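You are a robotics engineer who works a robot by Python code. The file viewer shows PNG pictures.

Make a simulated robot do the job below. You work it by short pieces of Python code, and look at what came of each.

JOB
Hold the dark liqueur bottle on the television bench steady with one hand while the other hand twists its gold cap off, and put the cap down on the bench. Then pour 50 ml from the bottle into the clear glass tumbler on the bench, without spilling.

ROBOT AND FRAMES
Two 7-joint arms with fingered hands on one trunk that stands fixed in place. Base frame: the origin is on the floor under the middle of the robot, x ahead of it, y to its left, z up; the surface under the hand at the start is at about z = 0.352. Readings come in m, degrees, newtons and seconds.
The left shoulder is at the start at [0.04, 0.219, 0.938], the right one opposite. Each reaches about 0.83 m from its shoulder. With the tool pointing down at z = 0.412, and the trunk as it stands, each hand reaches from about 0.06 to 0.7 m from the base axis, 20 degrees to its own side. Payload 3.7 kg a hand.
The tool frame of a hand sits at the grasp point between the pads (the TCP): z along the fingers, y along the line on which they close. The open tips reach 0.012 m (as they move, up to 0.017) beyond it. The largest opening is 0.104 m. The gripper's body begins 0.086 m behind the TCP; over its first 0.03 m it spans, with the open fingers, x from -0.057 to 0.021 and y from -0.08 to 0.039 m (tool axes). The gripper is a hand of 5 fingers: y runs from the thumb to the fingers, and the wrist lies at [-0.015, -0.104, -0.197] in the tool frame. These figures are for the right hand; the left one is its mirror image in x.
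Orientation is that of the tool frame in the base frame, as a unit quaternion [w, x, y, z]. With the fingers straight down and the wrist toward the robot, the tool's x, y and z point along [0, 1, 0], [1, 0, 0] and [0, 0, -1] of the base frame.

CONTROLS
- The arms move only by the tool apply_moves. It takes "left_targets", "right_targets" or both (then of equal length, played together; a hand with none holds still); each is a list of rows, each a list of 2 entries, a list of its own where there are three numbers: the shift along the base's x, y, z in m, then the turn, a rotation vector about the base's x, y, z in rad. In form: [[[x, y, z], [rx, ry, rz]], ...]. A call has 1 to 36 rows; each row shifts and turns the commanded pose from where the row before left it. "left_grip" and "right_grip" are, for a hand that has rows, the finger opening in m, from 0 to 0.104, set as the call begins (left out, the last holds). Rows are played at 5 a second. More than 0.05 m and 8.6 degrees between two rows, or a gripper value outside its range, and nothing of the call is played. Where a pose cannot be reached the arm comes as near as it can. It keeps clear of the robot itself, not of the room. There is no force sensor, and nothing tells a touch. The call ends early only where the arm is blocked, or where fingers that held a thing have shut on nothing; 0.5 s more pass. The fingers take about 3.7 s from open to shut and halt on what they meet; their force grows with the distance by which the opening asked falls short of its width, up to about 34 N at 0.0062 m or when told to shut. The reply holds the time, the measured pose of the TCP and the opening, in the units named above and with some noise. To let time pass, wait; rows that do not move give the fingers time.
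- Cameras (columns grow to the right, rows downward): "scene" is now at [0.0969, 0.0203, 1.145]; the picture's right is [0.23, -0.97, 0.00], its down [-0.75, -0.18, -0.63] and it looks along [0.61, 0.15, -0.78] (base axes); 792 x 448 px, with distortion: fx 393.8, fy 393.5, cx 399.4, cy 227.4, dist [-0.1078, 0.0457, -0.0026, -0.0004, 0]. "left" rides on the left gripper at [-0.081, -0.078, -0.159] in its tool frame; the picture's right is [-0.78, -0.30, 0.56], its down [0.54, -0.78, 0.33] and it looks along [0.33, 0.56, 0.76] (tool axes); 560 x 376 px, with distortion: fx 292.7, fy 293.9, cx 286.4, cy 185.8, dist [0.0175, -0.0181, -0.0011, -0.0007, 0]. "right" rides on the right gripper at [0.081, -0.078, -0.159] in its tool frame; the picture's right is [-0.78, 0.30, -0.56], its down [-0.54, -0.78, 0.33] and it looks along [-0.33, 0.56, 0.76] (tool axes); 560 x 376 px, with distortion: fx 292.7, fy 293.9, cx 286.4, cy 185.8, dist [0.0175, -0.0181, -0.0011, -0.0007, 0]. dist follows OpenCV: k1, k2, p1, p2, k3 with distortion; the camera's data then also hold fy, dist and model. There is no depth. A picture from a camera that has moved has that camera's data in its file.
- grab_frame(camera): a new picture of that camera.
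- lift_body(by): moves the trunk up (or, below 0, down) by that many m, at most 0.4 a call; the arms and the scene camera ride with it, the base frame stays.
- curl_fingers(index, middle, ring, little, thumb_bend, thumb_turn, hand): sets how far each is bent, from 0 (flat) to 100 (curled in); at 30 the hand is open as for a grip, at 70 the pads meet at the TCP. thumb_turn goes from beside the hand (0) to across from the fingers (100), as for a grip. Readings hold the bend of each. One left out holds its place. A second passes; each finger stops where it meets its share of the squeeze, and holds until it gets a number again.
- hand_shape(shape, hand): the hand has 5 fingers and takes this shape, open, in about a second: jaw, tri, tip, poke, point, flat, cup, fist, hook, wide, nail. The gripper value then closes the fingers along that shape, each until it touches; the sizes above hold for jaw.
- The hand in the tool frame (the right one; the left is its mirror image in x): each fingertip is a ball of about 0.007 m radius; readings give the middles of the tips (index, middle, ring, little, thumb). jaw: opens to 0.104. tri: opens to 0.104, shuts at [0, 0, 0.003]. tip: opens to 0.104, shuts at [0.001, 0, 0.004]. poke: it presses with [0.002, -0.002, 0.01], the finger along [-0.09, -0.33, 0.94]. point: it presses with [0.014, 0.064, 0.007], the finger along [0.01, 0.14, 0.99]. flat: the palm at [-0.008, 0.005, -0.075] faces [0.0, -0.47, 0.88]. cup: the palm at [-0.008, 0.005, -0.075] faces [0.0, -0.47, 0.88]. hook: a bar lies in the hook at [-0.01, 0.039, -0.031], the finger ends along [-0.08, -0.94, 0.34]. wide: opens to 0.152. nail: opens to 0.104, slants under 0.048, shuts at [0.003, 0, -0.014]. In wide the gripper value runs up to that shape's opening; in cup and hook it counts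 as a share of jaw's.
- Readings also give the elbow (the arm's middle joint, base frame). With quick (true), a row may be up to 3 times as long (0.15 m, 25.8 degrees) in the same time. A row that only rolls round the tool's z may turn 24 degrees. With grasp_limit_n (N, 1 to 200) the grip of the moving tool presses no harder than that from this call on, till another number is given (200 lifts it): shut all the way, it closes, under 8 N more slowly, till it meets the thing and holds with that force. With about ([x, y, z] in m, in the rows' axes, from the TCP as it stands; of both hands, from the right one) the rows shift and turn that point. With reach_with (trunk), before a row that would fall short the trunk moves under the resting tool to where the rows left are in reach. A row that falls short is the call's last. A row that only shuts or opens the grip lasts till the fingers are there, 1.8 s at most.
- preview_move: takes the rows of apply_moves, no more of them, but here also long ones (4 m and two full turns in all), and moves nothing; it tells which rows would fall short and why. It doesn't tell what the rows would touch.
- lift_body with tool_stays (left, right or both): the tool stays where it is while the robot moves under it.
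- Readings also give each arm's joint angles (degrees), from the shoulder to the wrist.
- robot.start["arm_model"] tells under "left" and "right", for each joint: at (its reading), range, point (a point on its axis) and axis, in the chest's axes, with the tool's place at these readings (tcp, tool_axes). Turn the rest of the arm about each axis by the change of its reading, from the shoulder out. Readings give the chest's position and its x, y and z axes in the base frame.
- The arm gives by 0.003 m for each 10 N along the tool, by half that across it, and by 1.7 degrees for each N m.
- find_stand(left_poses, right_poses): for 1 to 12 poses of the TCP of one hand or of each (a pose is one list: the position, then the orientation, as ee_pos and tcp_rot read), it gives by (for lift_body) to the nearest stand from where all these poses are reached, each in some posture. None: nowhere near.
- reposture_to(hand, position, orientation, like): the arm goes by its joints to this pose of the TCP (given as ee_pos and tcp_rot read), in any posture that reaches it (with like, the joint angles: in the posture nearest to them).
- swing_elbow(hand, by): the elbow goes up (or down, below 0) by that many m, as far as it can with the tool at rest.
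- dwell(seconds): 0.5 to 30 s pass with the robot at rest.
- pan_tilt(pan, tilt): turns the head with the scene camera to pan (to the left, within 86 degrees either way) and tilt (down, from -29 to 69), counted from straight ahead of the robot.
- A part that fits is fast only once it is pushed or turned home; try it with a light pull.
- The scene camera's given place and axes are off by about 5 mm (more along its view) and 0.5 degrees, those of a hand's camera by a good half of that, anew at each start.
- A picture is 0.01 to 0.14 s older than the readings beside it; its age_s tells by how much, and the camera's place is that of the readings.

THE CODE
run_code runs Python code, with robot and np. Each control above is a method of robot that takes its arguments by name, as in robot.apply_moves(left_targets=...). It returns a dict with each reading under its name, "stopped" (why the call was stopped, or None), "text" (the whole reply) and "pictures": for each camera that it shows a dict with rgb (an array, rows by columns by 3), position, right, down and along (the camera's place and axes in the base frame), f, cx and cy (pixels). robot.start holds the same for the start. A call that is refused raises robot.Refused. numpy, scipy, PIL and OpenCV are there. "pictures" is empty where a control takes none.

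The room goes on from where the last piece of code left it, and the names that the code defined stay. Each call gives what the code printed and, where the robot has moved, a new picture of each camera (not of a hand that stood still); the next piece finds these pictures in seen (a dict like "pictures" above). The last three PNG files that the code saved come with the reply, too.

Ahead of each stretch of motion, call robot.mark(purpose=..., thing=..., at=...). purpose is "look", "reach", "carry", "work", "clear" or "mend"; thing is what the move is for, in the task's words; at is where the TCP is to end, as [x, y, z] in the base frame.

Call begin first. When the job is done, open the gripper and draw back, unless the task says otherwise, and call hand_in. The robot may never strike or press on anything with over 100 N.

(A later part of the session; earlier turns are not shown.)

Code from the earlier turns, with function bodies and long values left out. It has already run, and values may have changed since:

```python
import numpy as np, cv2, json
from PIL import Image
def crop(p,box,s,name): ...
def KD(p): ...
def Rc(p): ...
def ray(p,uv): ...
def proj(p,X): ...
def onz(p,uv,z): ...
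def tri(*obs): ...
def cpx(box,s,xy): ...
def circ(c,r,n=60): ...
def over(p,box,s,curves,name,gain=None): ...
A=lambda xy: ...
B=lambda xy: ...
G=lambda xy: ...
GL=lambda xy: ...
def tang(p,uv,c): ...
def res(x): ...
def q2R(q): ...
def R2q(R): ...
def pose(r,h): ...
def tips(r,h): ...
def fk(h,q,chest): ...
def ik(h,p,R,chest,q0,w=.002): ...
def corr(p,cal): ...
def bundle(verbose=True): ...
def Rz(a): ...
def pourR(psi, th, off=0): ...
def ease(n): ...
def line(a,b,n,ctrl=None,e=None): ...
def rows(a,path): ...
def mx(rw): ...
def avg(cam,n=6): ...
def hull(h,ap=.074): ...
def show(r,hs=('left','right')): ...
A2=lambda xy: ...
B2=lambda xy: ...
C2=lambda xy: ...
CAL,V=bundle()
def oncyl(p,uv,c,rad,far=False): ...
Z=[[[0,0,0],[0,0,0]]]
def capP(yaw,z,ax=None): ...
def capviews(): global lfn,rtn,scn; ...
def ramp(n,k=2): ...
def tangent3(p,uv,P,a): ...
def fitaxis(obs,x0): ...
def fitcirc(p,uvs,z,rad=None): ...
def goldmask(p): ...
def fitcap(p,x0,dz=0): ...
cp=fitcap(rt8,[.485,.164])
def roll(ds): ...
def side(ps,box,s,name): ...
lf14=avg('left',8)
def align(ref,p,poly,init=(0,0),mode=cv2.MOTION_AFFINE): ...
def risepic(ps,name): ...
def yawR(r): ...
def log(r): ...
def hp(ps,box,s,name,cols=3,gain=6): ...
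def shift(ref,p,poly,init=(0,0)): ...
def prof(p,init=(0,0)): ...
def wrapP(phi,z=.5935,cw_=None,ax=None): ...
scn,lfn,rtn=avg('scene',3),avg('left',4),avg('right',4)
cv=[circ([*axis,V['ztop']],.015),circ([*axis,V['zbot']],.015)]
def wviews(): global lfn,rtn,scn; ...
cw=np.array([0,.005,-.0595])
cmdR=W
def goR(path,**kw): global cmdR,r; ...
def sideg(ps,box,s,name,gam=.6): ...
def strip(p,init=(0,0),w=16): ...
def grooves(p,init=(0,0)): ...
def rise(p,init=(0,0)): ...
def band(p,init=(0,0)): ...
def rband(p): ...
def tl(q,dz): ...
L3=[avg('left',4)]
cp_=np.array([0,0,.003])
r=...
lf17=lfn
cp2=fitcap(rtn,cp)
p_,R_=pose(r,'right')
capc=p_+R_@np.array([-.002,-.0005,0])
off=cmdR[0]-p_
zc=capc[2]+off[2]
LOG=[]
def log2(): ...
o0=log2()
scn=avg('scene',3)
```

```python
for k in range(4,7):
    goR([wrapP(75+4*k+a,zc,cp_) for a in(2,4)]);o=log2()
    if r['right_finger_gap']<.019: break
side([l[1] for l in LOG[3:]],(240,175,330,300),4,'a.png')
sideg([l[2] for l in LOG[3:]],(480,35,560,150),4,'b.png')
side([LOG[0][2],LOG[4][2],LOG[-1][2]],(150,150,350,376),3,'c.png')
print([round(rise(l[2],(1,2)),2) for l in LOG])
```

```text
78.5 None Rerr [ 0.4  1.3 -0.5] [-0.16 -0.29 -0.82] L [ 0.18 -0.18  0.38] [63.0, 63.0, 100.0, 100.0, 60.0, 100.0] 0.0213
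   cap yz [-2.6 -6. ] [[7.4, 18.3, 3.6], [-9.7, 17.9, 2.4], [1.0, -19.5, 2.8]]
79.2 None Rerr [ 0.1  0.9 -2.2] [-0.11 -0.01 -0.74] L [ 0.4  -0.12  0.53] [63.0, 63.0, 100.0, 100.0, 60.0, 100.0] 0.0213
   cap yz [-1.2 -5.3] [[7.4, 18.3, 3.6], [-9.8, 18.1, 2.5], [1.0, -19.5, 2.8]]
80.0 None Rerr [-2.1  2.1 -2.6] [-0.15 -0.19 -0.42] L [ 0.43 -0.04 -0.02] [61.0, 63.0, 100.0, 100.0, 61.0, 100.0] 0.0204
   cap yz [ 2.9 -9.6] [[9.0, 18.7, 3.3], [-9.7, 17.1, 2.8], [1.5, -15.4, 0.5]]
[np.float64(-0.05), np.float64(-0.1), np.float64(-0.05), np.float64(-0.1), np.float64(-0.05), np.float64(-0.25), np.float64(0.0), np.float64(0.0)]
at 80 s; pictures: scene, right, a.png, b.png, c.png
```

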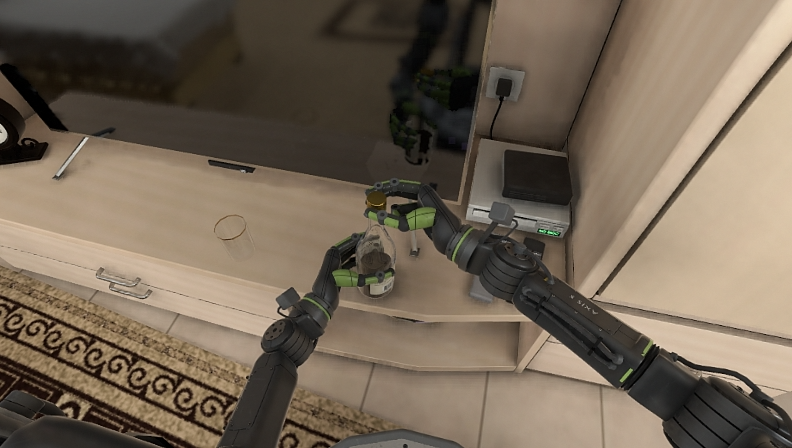

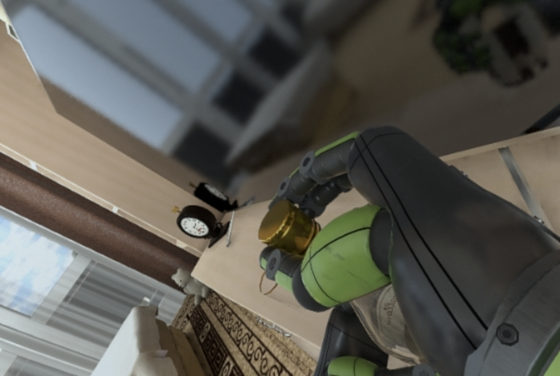

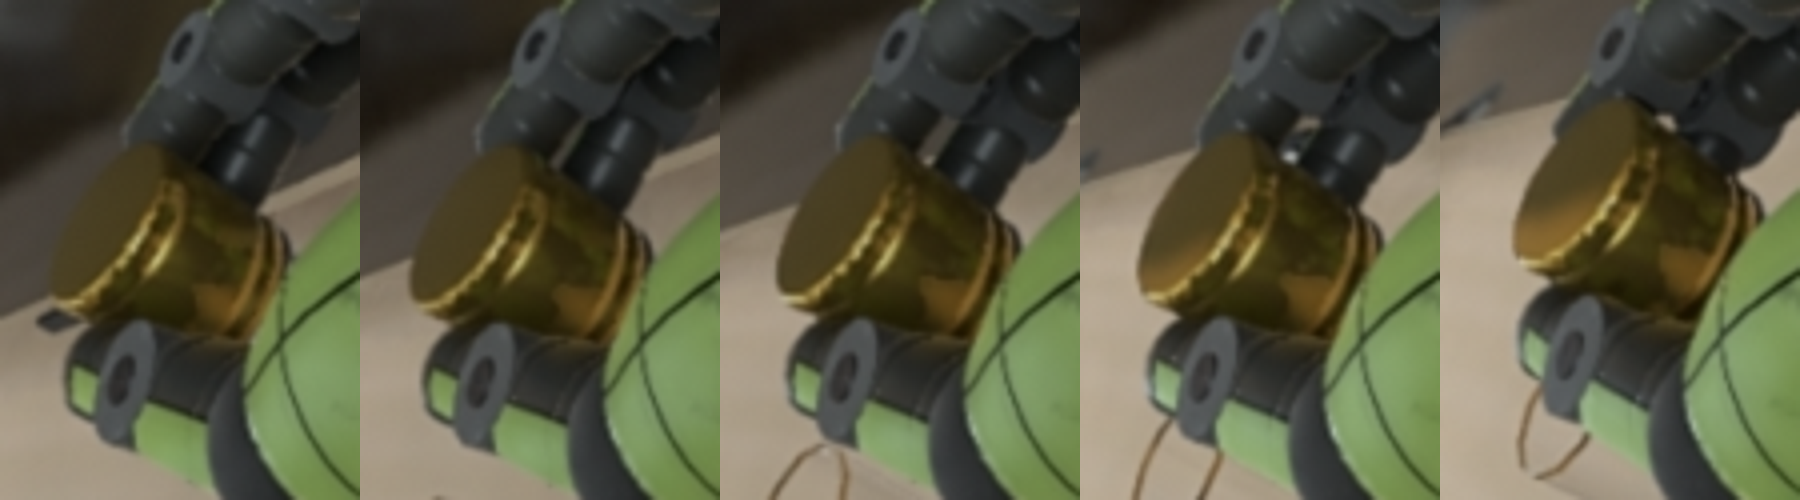

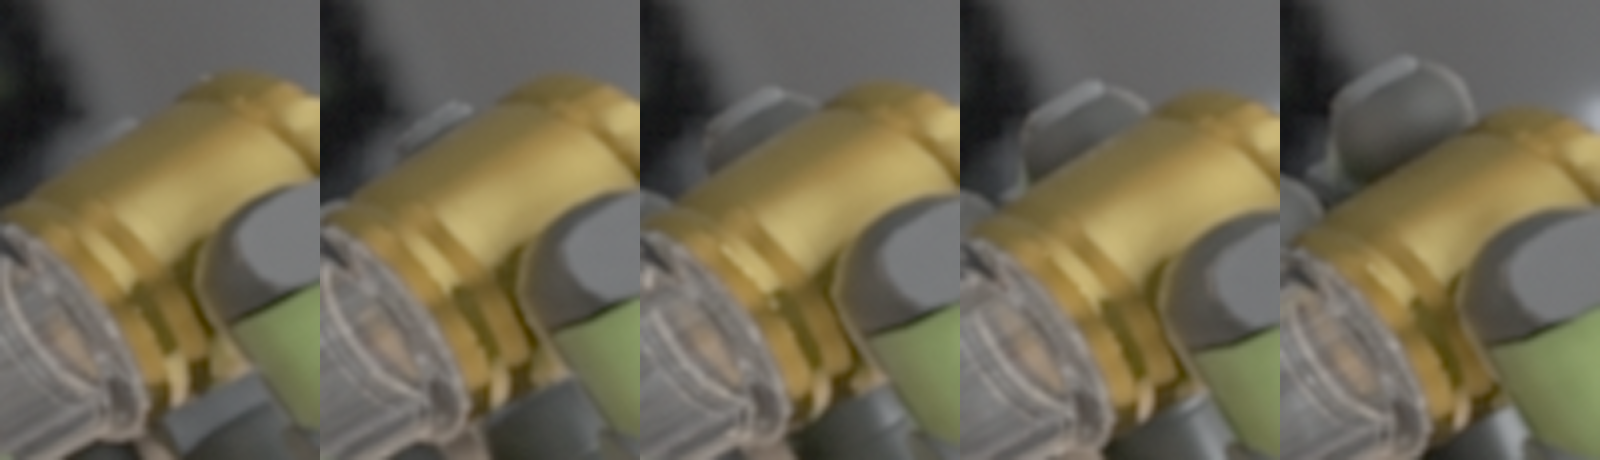

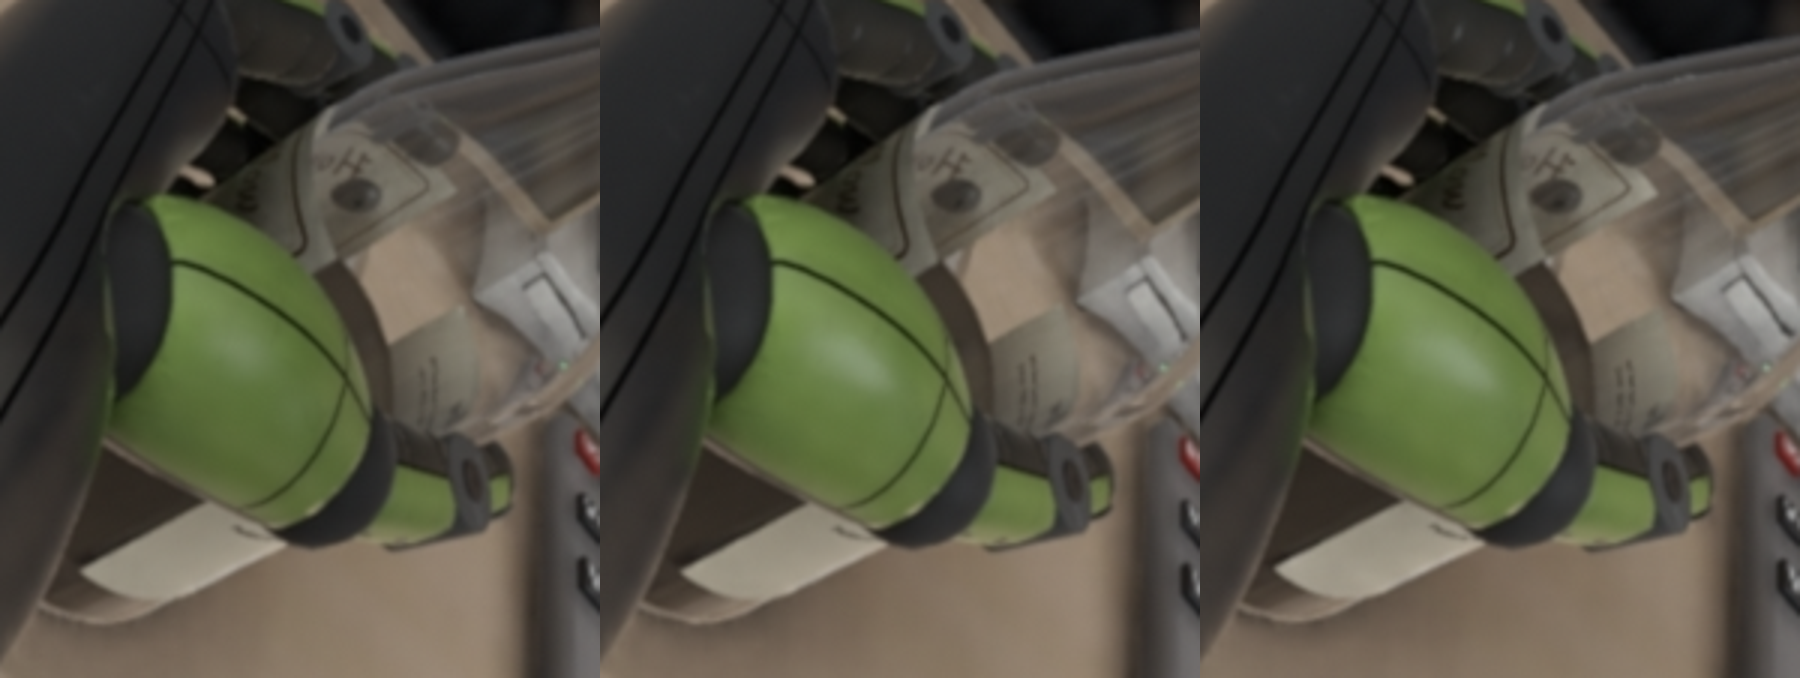

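```python
inits=[(1,2)]*5+[(2,4),(3,6),(4,9)]
im=np.vstack([band(lf14),band(lf17,(1,2))]+[band(l[2],i) for l,i in zip(LOG,inits)]);Image.fromarray(im).save('a.png')
hp([l[1] for l in LOG],(245,195,305,260),7,'b.png',cols=4,gain=4)
hp([l[2] for l in LOG],(515,45,560,100),9,'c.png',cols=4,gain=9)
```

```text
at 80 s; pictures: a.png, b.png, c.png
```

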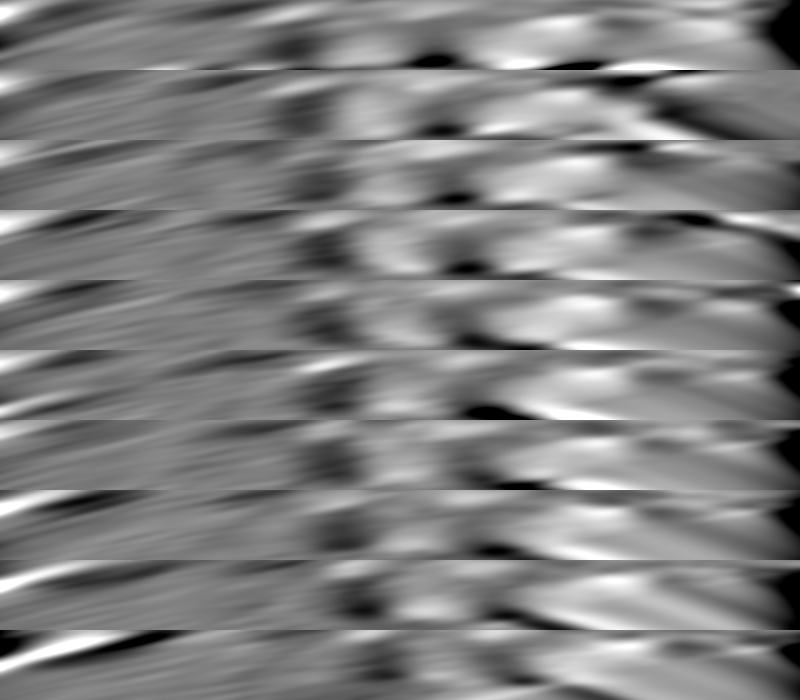

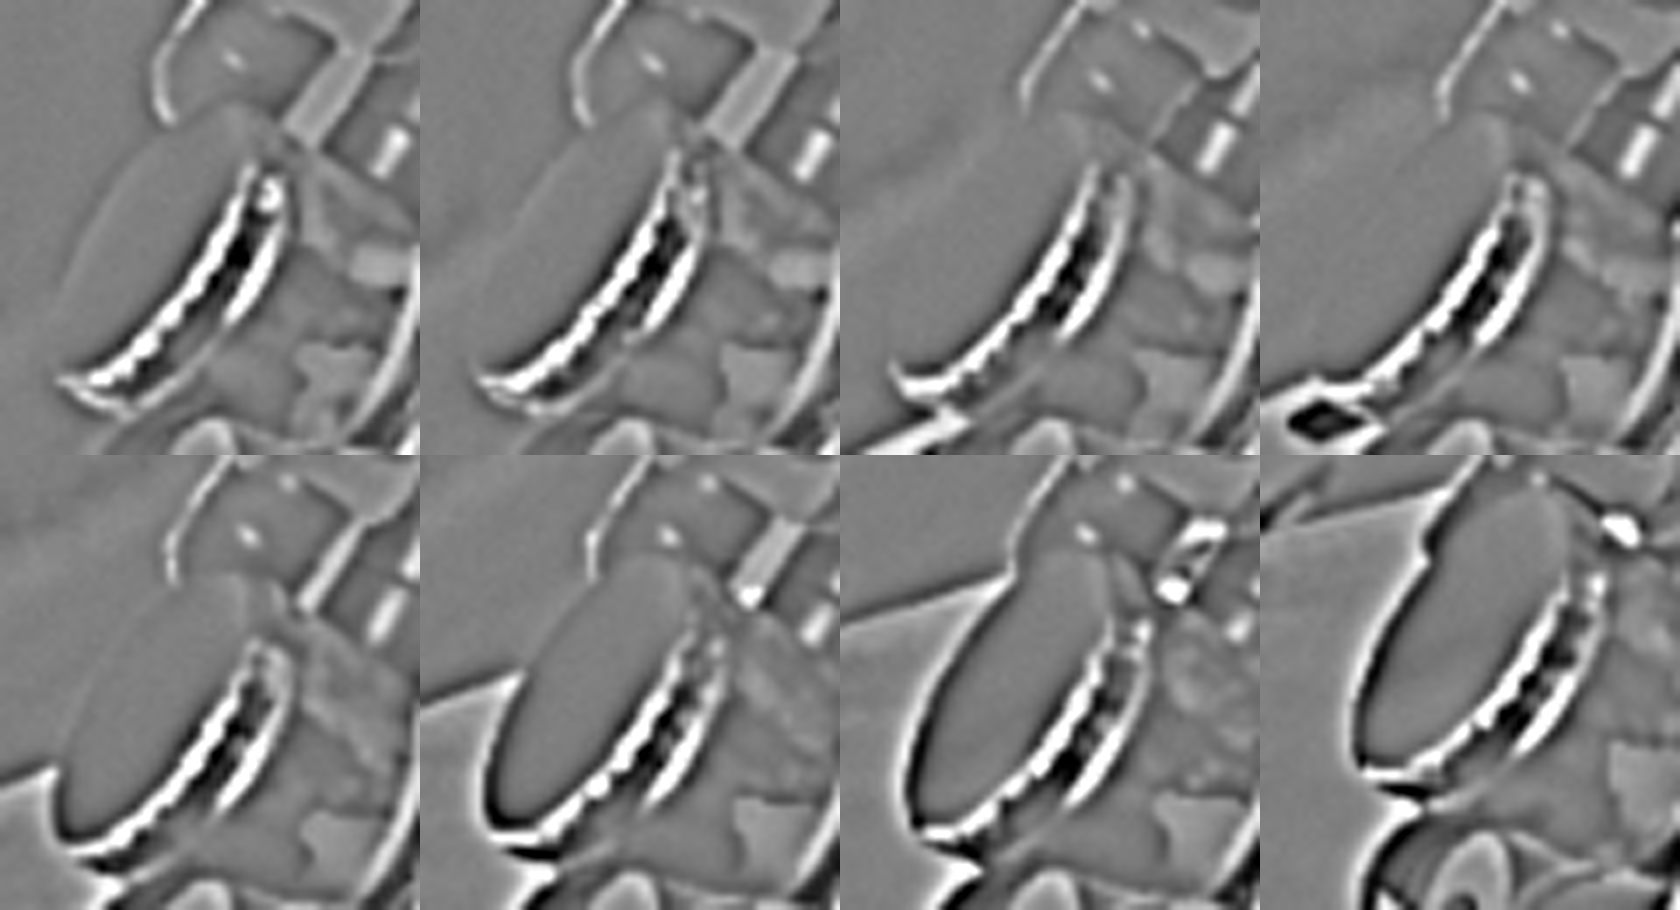

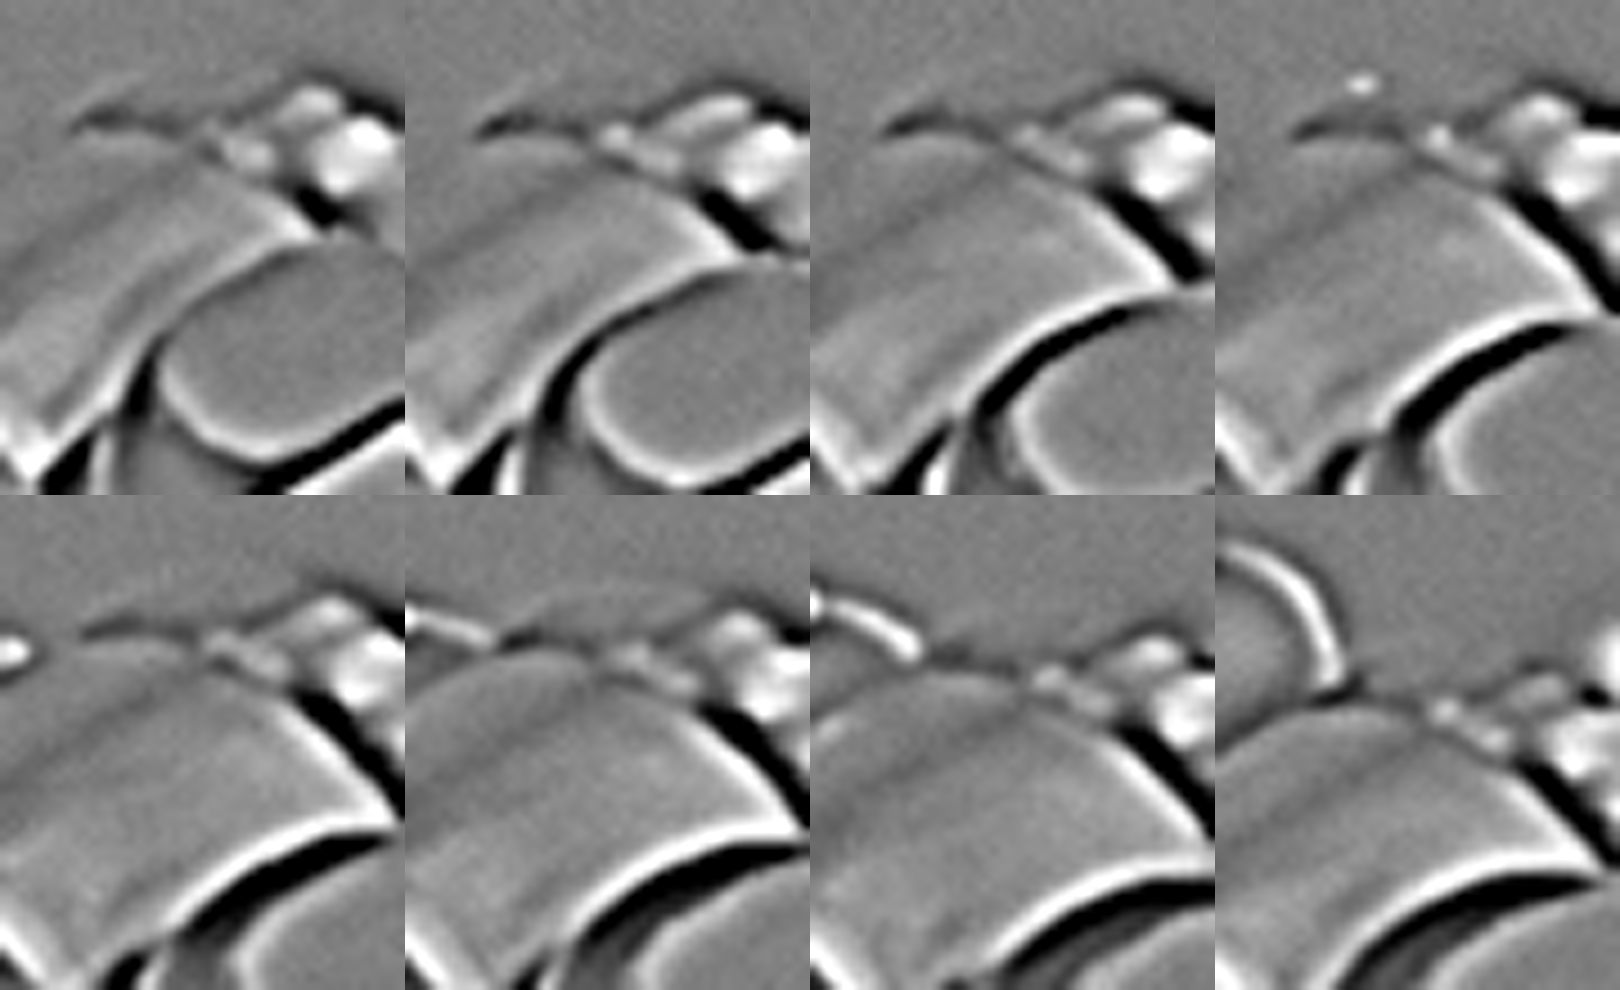

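```python
cd=np.array([0,0,-.010]);LOG=[]
goR([wrapP(103+a,zc,cp_+(cd-cp_)*s) for a,s in((1,.35),(2,.7),(3,1),(4,1))],right_grip=0.0);log2()
for k in range(3):
    if r['right_finger_gap']<.004: break
    goR([wrapP(107+7*k+a,zc,cd) for a in(3.5,7)]);log2()
side([l[1] for l in LOG],(240,165,340,300),4,'a.png')
sideg([l[2] for l in LOG],(450,35,560,180),4,'b.png')
scn=avg('scene',3);over(corr(scn,CAL),(320,160,440,280),7,cv+[tips(r,'right')],'c.png')
print([round(rise(l[2],(1,2)),2) for l in LOG]);show(r)
```

```text
81.4 None Rerr [-1.3  1.1 -1.6] [-0.42 -0.7   0.43] L [ 0.25 -0.04 -0.34] [70.0, 72.0, 100.0, 100.0, 65.0, 100.0] 0.0134
   cap yz [  7.5 -18.5] [[3.2, 9.7, 1.0], [-10.0, 5.4, 1.2], [-2.9, -5.6, -1.1]]
82.1 None Rerr [-0.3  2.  -3.5] [-0.64 -0.84 -0.46] L [0.26 0.14 0.09] [70.0, 71.0, 100.0, 100.0, 65.0, 100.0] 0.0128
   cap yz [  6.9 -18.1] [[3.2, 9.7, 1.0], [-10.1, 4.7, 0.6], [-1.5, -6.3, -1.3]]
82.9 None Rerr [-1.6  1.  -2.5] [-0.6  -1.06 -0.55] L [0.29 0.21 0.49] [71.0, 73.0, 100.0, 100.0, 65.0, 100.0] 0.0139
   cap yz [  6.7 -21.7] [[3.8, 8.6, 1.0], [-9.5, 1.5, -1.7], [-2.0, -6.7, -0.2]]
83.8 None Rerr [-1.1  0.4 -2.7] [-0.61 -1.06 -0.8 ] L [0.04 0.25 0.38] [71.0, 73.0, 100.0, 100.0, 65.0, 100.0] 0.0139
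   cap yz [  6.5 -20.1] [[5.0, 7.7, 1.1], [-11.5, 1.7, -1.8], [-2.0, -6.7, -0.2]]
[np.float64(7.85), np.float64(7.45), np.float64(1.8), np.float64(1.85)]
t 83.8 stopped None
left [0.4942, 0.1541, 0.4498] [0.627, 0.324, 0.63, -0.325] gap 0.0618 bend [46.0, 47.0, 47.0, 46.0, 40.0, 100.0] 
  tips [[-0.0124, 0.0363, 0.0056], [0.0119, 0.0353, 0.005], [0.0286, 0.0383, 0.0002], [0.0402, 0.0405, -0.0119], [0.0048, -0.039, 0.0046]] 
  q [-7.7, -0.9, 7.4, 84.0, 116.5, -28.2, -29.5] elbow [0.0159, 0.2131, 0.5227]
right [0.4765, 0.1705, 0.5896] [-0.626, 0.315, 0.641, 0.314] gap 0.0139 bend [71.0, 73.0, 100.0, 100.0, 65.0, 100.0] 
  tips [[0.005, 0.0077, 0.0011], [-0.0115, 0.0017, -0.0018], [-0.0251, -0.0036, -0.0672], [-0.0377, -0.0053, -0.0713], [-0.002, -0.0067, -0.0002]] 
  q [56.1, 6.5, -79.0, 50.8, -15.9, 47.0, 157.2] elbow [0.3068, -0.2354, 0.6638]
at 84 s; pictures: scene, right, a.png, b.png, c.png
```

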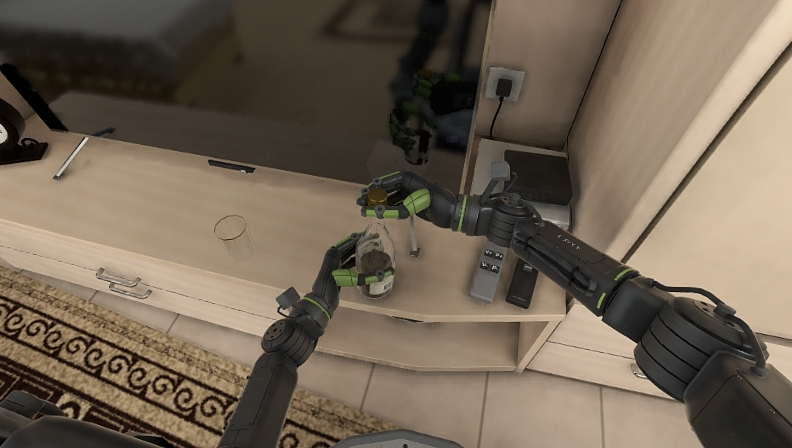

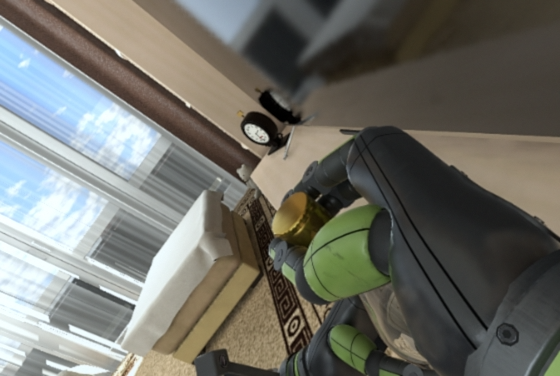

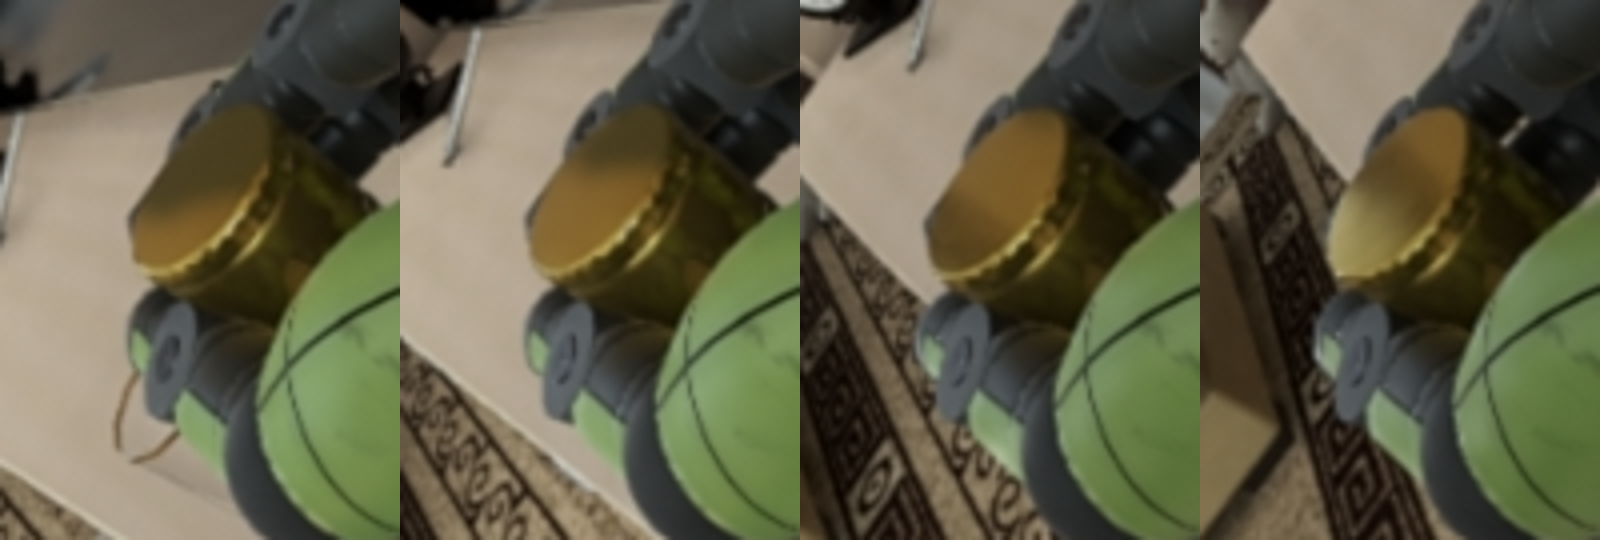

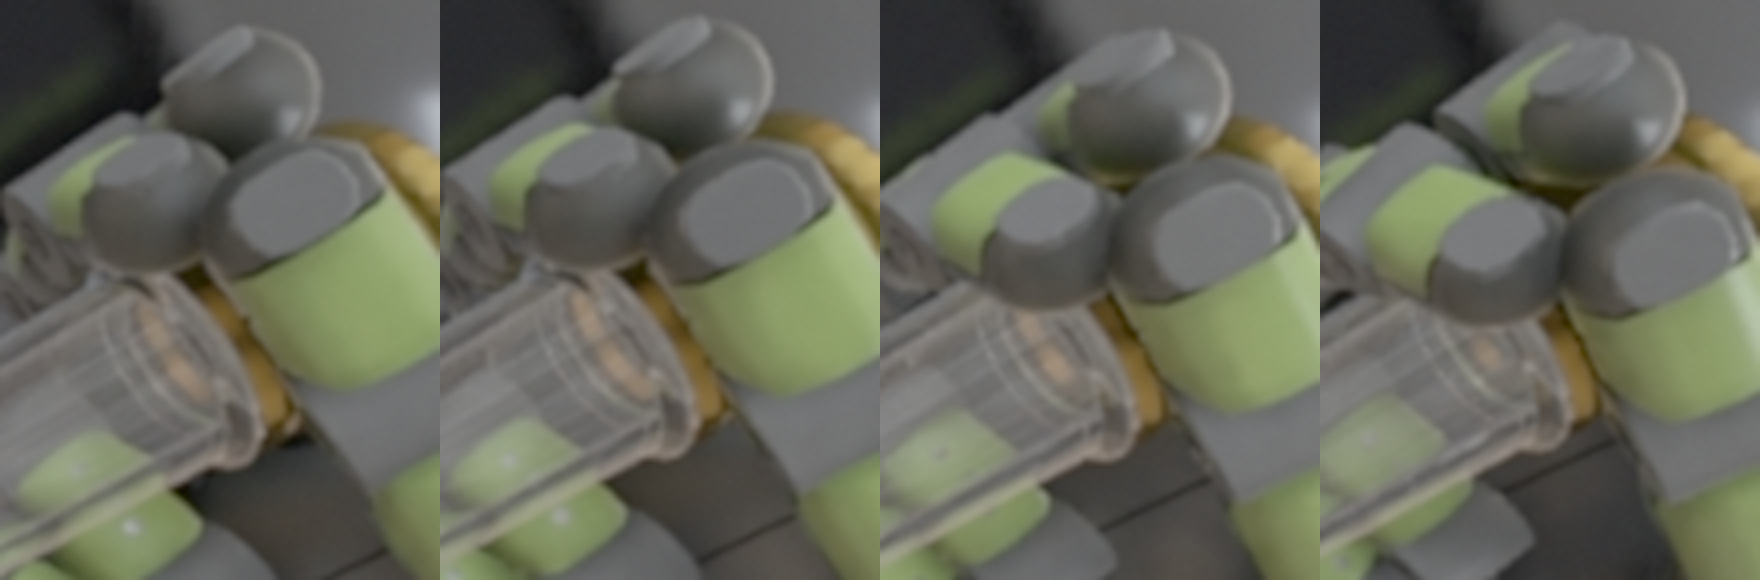

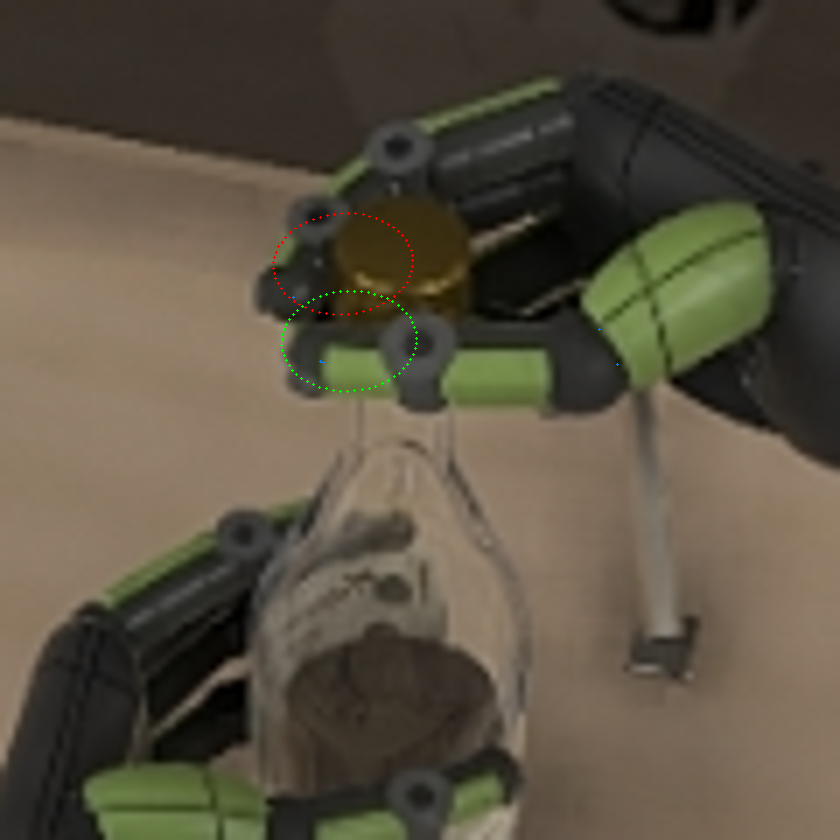

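```python
axis=np.array([.484,.1625]);zc2=zc+.004;cd=np.array([0,.002,-.010])
robot.mark(purpose="mend",thing="gold cap",at=wrapP(68,zc2,cd)[0].tolist())
c1=np.array([0,0,-.010]);c2=np.array([0,0,.034])
path=[wrapP(128-60*s,zc+.004*s,c1+(c2-c1)*np.clip((i-6)/6,0,1)) for i,s in enumerate([0,0,0]+list(ramp(10,1)))]
goR(path,right_grip=.09)
r=robot.hand_shape(shape='tip',hand='right');show(r,['right'])
goR([wrapP(68,zc2,c2+(cd-c2)*s) for s in ramp(8,2)],right_grip=.042);show(r)
capviews();rt18=rtn;lf18=lfn;cp2=fitcap(rtn,cp);print(cp2,(np.r_[cp2,.593]-pose(r,'right')[0])@pose(r,'right')[1],prof(lfn,(1,2))[0],rise(lfn,(1,2)))
over(corr(scn,CAL),(320,160,440,280),7,cv+[tips(r,'right')],'c.png')
```

```text
87.8 None Rerr [-0.4 -1.3 -3.6] [-0.38 -0.45  0.03] L [-0.32  0.08 -0.27] [35.0, 35.0, 95.0, 96.0, 36.0, 98.0] 0.0922
t 88.7 stopped None
right [0.4708, 0.1301, 0.5928] [-0.393, 0.584, 0.399, 0.588] gap 0.1041 bend [30.0, 91.0, 95.0, 96.0, 30.0, 97.0] 
  tips [[0.0008, 0.0586, 0.0026], [-0.0085, -0.0043, -0.0426], [-0.0252, -0.0068, -0.055], [-0.036, -0.0082, -0.0623], [-0.0007, -0.0591, 0.0021]] 
  q [6.9, 1.5, -43.3, 99.5, -40.0, -18.7, 134.1] elbow [0.0944, -0.2179, 0.5235]
90.8 None Rerr [ 1.  -0.2 -1.7] [-0.22 -0.54  0.1 ] L [-0.43  0.04 -0.02] [53.0, 93.0, 95.0, 96.0, 53.0, 100.0] 0.0428
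t 90.8 stopped None
left [0.493, 0.1588, 0.4487] [0.628, 0.324, 0.626, -0.329] gap 0.0642 bend [45.0, 49.0, 48.0, 47.0, 40.0, 100.0] 
  tips [[-0.0163, 0.0366, 0.0066], [0.0118, 0.0335, 0.0051], [0.0286, 0.0368, -0.0011], [0.0411, 0.0392, -0.0117], [0.0063, -0.04, 0.0041]] 
  q [-7.6, -0.5, 7.8, 83.4, 117.1, -29.4, -29.5] elbow [0.0153, 0.2188, 0.5216]
right [0.4869, 0.1723, 0.5946] [-0.393, 0.584, 0.399, 0.588] gap 0.0428 bend [53.0, 93.0, 95.0, 96.0, 53.0, 100.0] 
  tips [[-0.0001, 0.0288, 0.0039], [-0.0087, -0.0039, -0.047], [-0.0252, -0.0068, -0.055], [-0.036, -0.0082, -0.0623], [-0.0005, -0.0299, 0.0034]] 
  q [12.4, -3.1, -47.0, 91.6, -49.1, -20.8, 143.9] elbow [0.1179, -0.1857, 0.5315]
[0.4873 0.1669] [-0.0016  0.0023 -0.0049] [2.65 3.11] 0.05
at 91 s; pictures: scene, right, left, a.png, b.png, c.png
```

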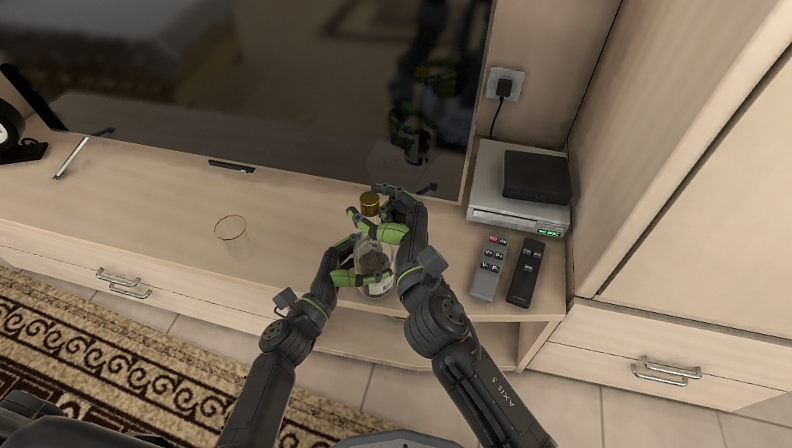

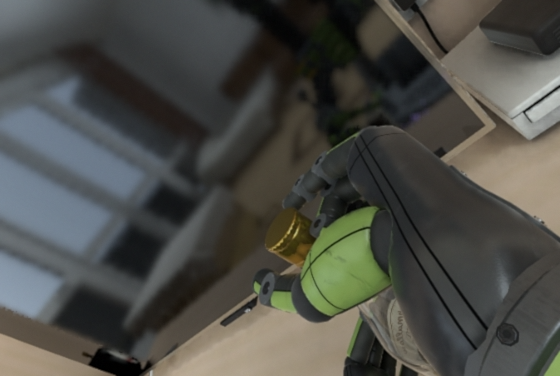

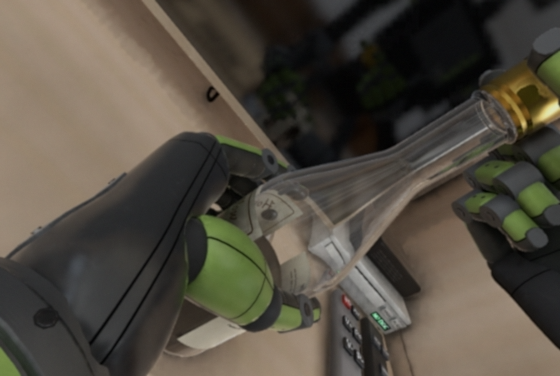

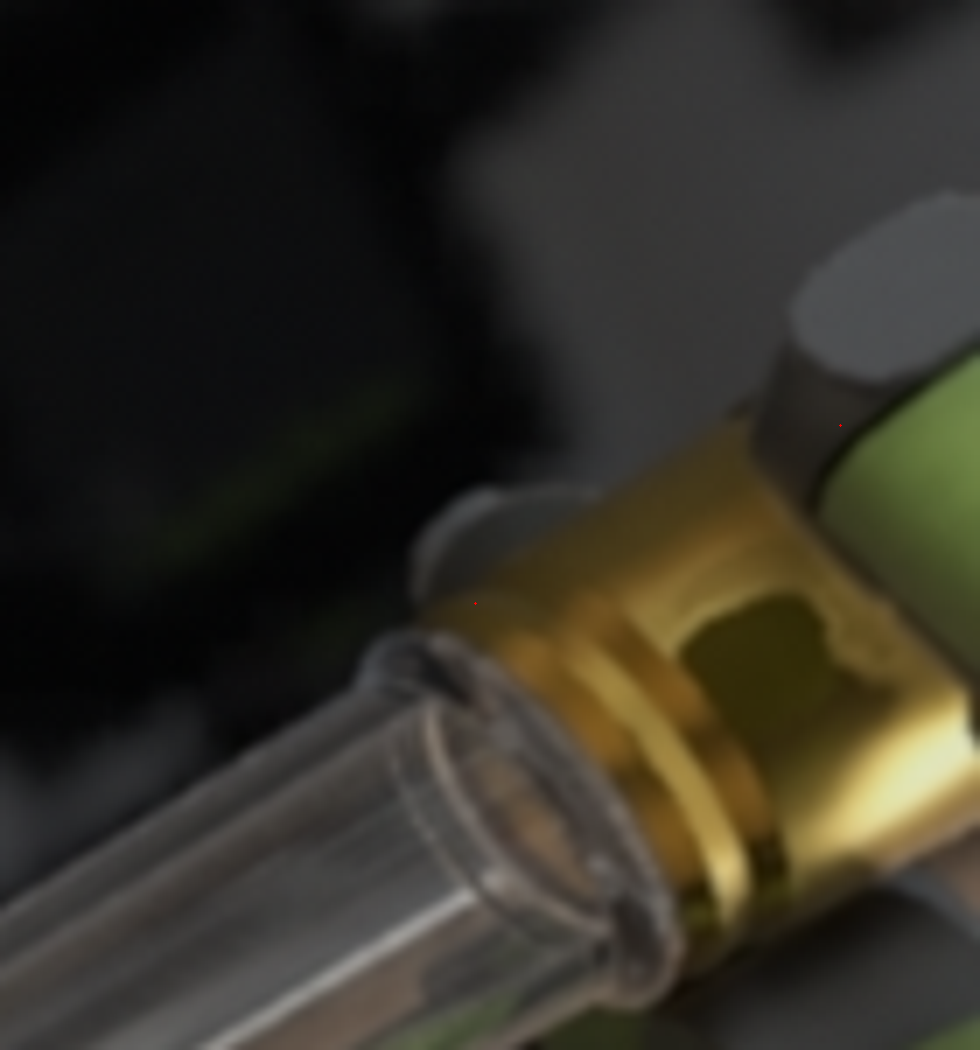

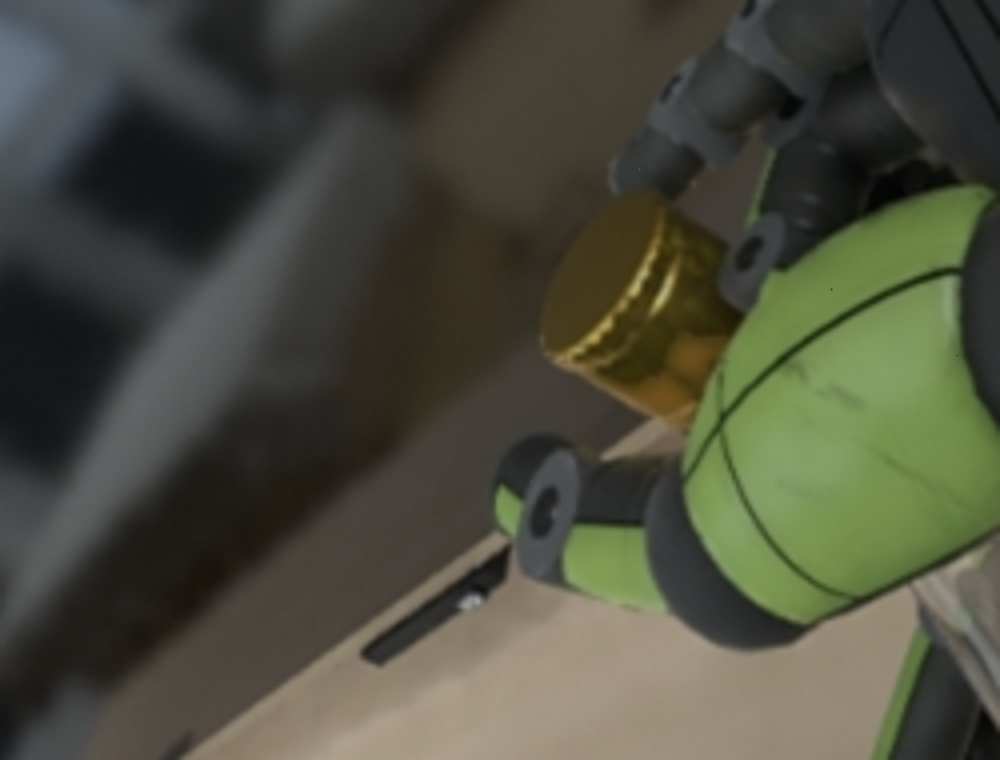

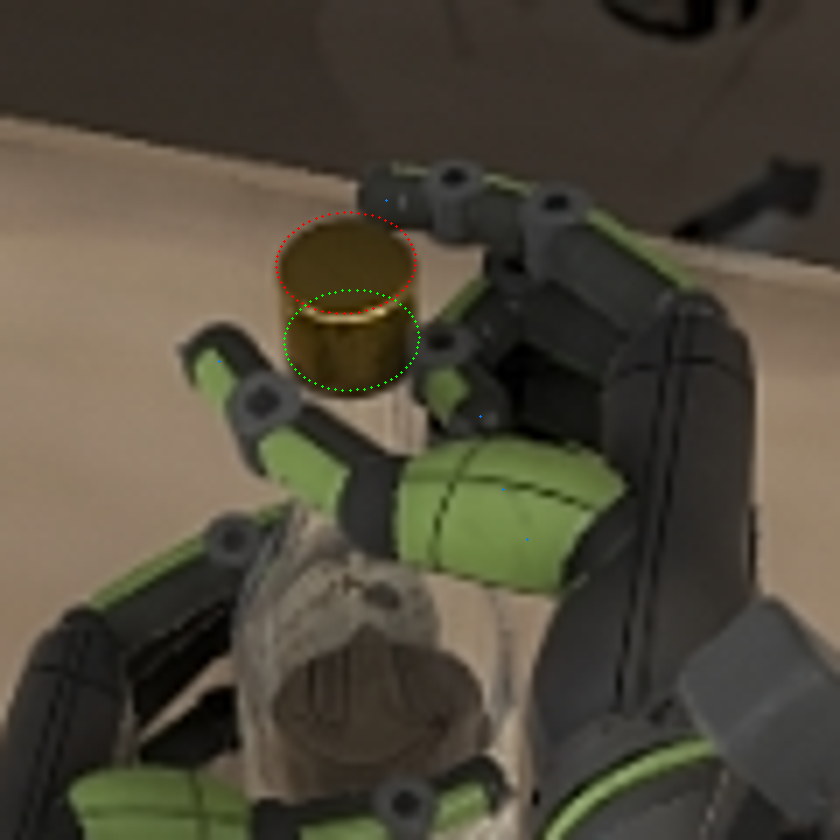

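```python
robot.mark(purpose="work",thing="gold cap",at=wrapP(135,zc2,cd)[0].tolist());LOG=[]
zc2+=.0015
goR([wrapP(68,zc2,cd)]*9,right_grip=0.0);log2()
for k in range(4):
    if r['right_finger_gap']<.003: break
    goR([wrapP(68+5.5*k+a,zc2,cd) for a in(2.75,5.5)]);log2()
side([l[1] for l in LOG],(240,165,340,300),4,'a.png')
sideg([l[2] for l in LOG],(450,25,560,180),3,'b.png')
scn=avg('scene',3);over(corr(scn,CAL),(320,160,440,280),7,cv+[tips(r,'right')],'c.png')
show(r)
```

```text
92.8 None Rerr [ 0.   0.6 -1.3] [-0.15 -0.5   0.03] L [-0.11  0.15 -0.27] [65.0, 100.0, 100.0, 100.0, 62.0, 100.0] 0.0168
   cap yz [  0.7 -17.2] [[1.0, 14.2, 3.2], [-8.7, -1.9, -57.1], [0.2, -13.0, 1.3]]
93.6 None Rerr [-0.5  1.2 -2.7] [-0.26 -0.6  -0.12] L [-0.04 -0.07 -0.05] [66.0, 100.0, 100.0, 100.0, 62.0, 100.0] 0.0171
   cap yz [13.5 -0.5] [[1.4, 12.4, 3.1], [-8.6, -2.1, -60.5], [1.0, -12.0, 1.9]]
94.3 None Rerr [-0.1  0.7 -2.7] [-0.58 -0.69 -0.3 ] L [0.   0.   0.28] [68.0, 100.0, 100.0, 100.0, 62.0, 100.0] 0.0178
   cap yz [ -1.5 -21.3] [[0.7, 12.2, 2.5], [-9.0, -2.0, -60.4], [1.0, -12.0, 1.9]]
95.2 None Rerr [ 0.2  1.6 -2.5] [-0.66 -0.6  -0.41] L [ 0.14 -0.07  0.28] [70.0, 100.0, 100.0, 100.0, 62.0, 100.0] 0.0178
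   cap yz [10.5 -3. ] [[0.6, 10.1, 2.0], [-8.0, -2.2, -63.3], [1.3, -13.9, -0.1]]
96.1 None Rerr [-0.5  1.2 -2.4] [-0.52 -0.74 -0.4 ] L [-0.04 -0.07  0.46] [70.0, 100.0, 100.0, 100.0, 62.0, 100.0] 0.017
   cap yz [10.7 -6.4] [[0.6, 10.1, 2.0], [-8.0, -2.2, -63.3], [2.0, -12.6, 0.6]]
t 96.1 stopped None
left [0.4923, 0.1549, 0.4492] [0.629, 0.324, 0.628, -0.324] gap 0.0639 bend [45.0, 49.0, 47.0, 47.0, 40.0, 100.0] 
  tips [[-0.0164, 0.0361, 0.0061], [0.0108, 0.0346, 0.0026], [0.0289, 0.0385, 0.0004], [0.04, 0.0391, -0.0112], [0.0063, -0.04, 0.0041]] 
  q [-7.9, -1.0, 7.7, 84.2, 116.7, -28.6, -29.9] elbow [0.0174, 0.2166, 0.5166]
right [0.4815, 0.1737, 0.5954] [-0.493, 0.501, 0.504, 0.503] gap 0.017 bend [70.0, 100.0, 100.0, 100.0, 62.0, 100.0] 
  tips [[0.0006, 0.0101, 0.002], [-0.008, -0.0022, -0.0633], [-0.0245, -0.0041, -0.0666], [-0.0372, -0.0063, -0.0708], [0.002, -0.0126, 0.0006]] 
  q [31.8, 12.0, -61.5, 87.7, -25.4, -6.9, 147.4] elbow [0.2127, -0.2685, 0.575]
at 96 s; pictures: scene, right, a.png, b.png, c.png
```

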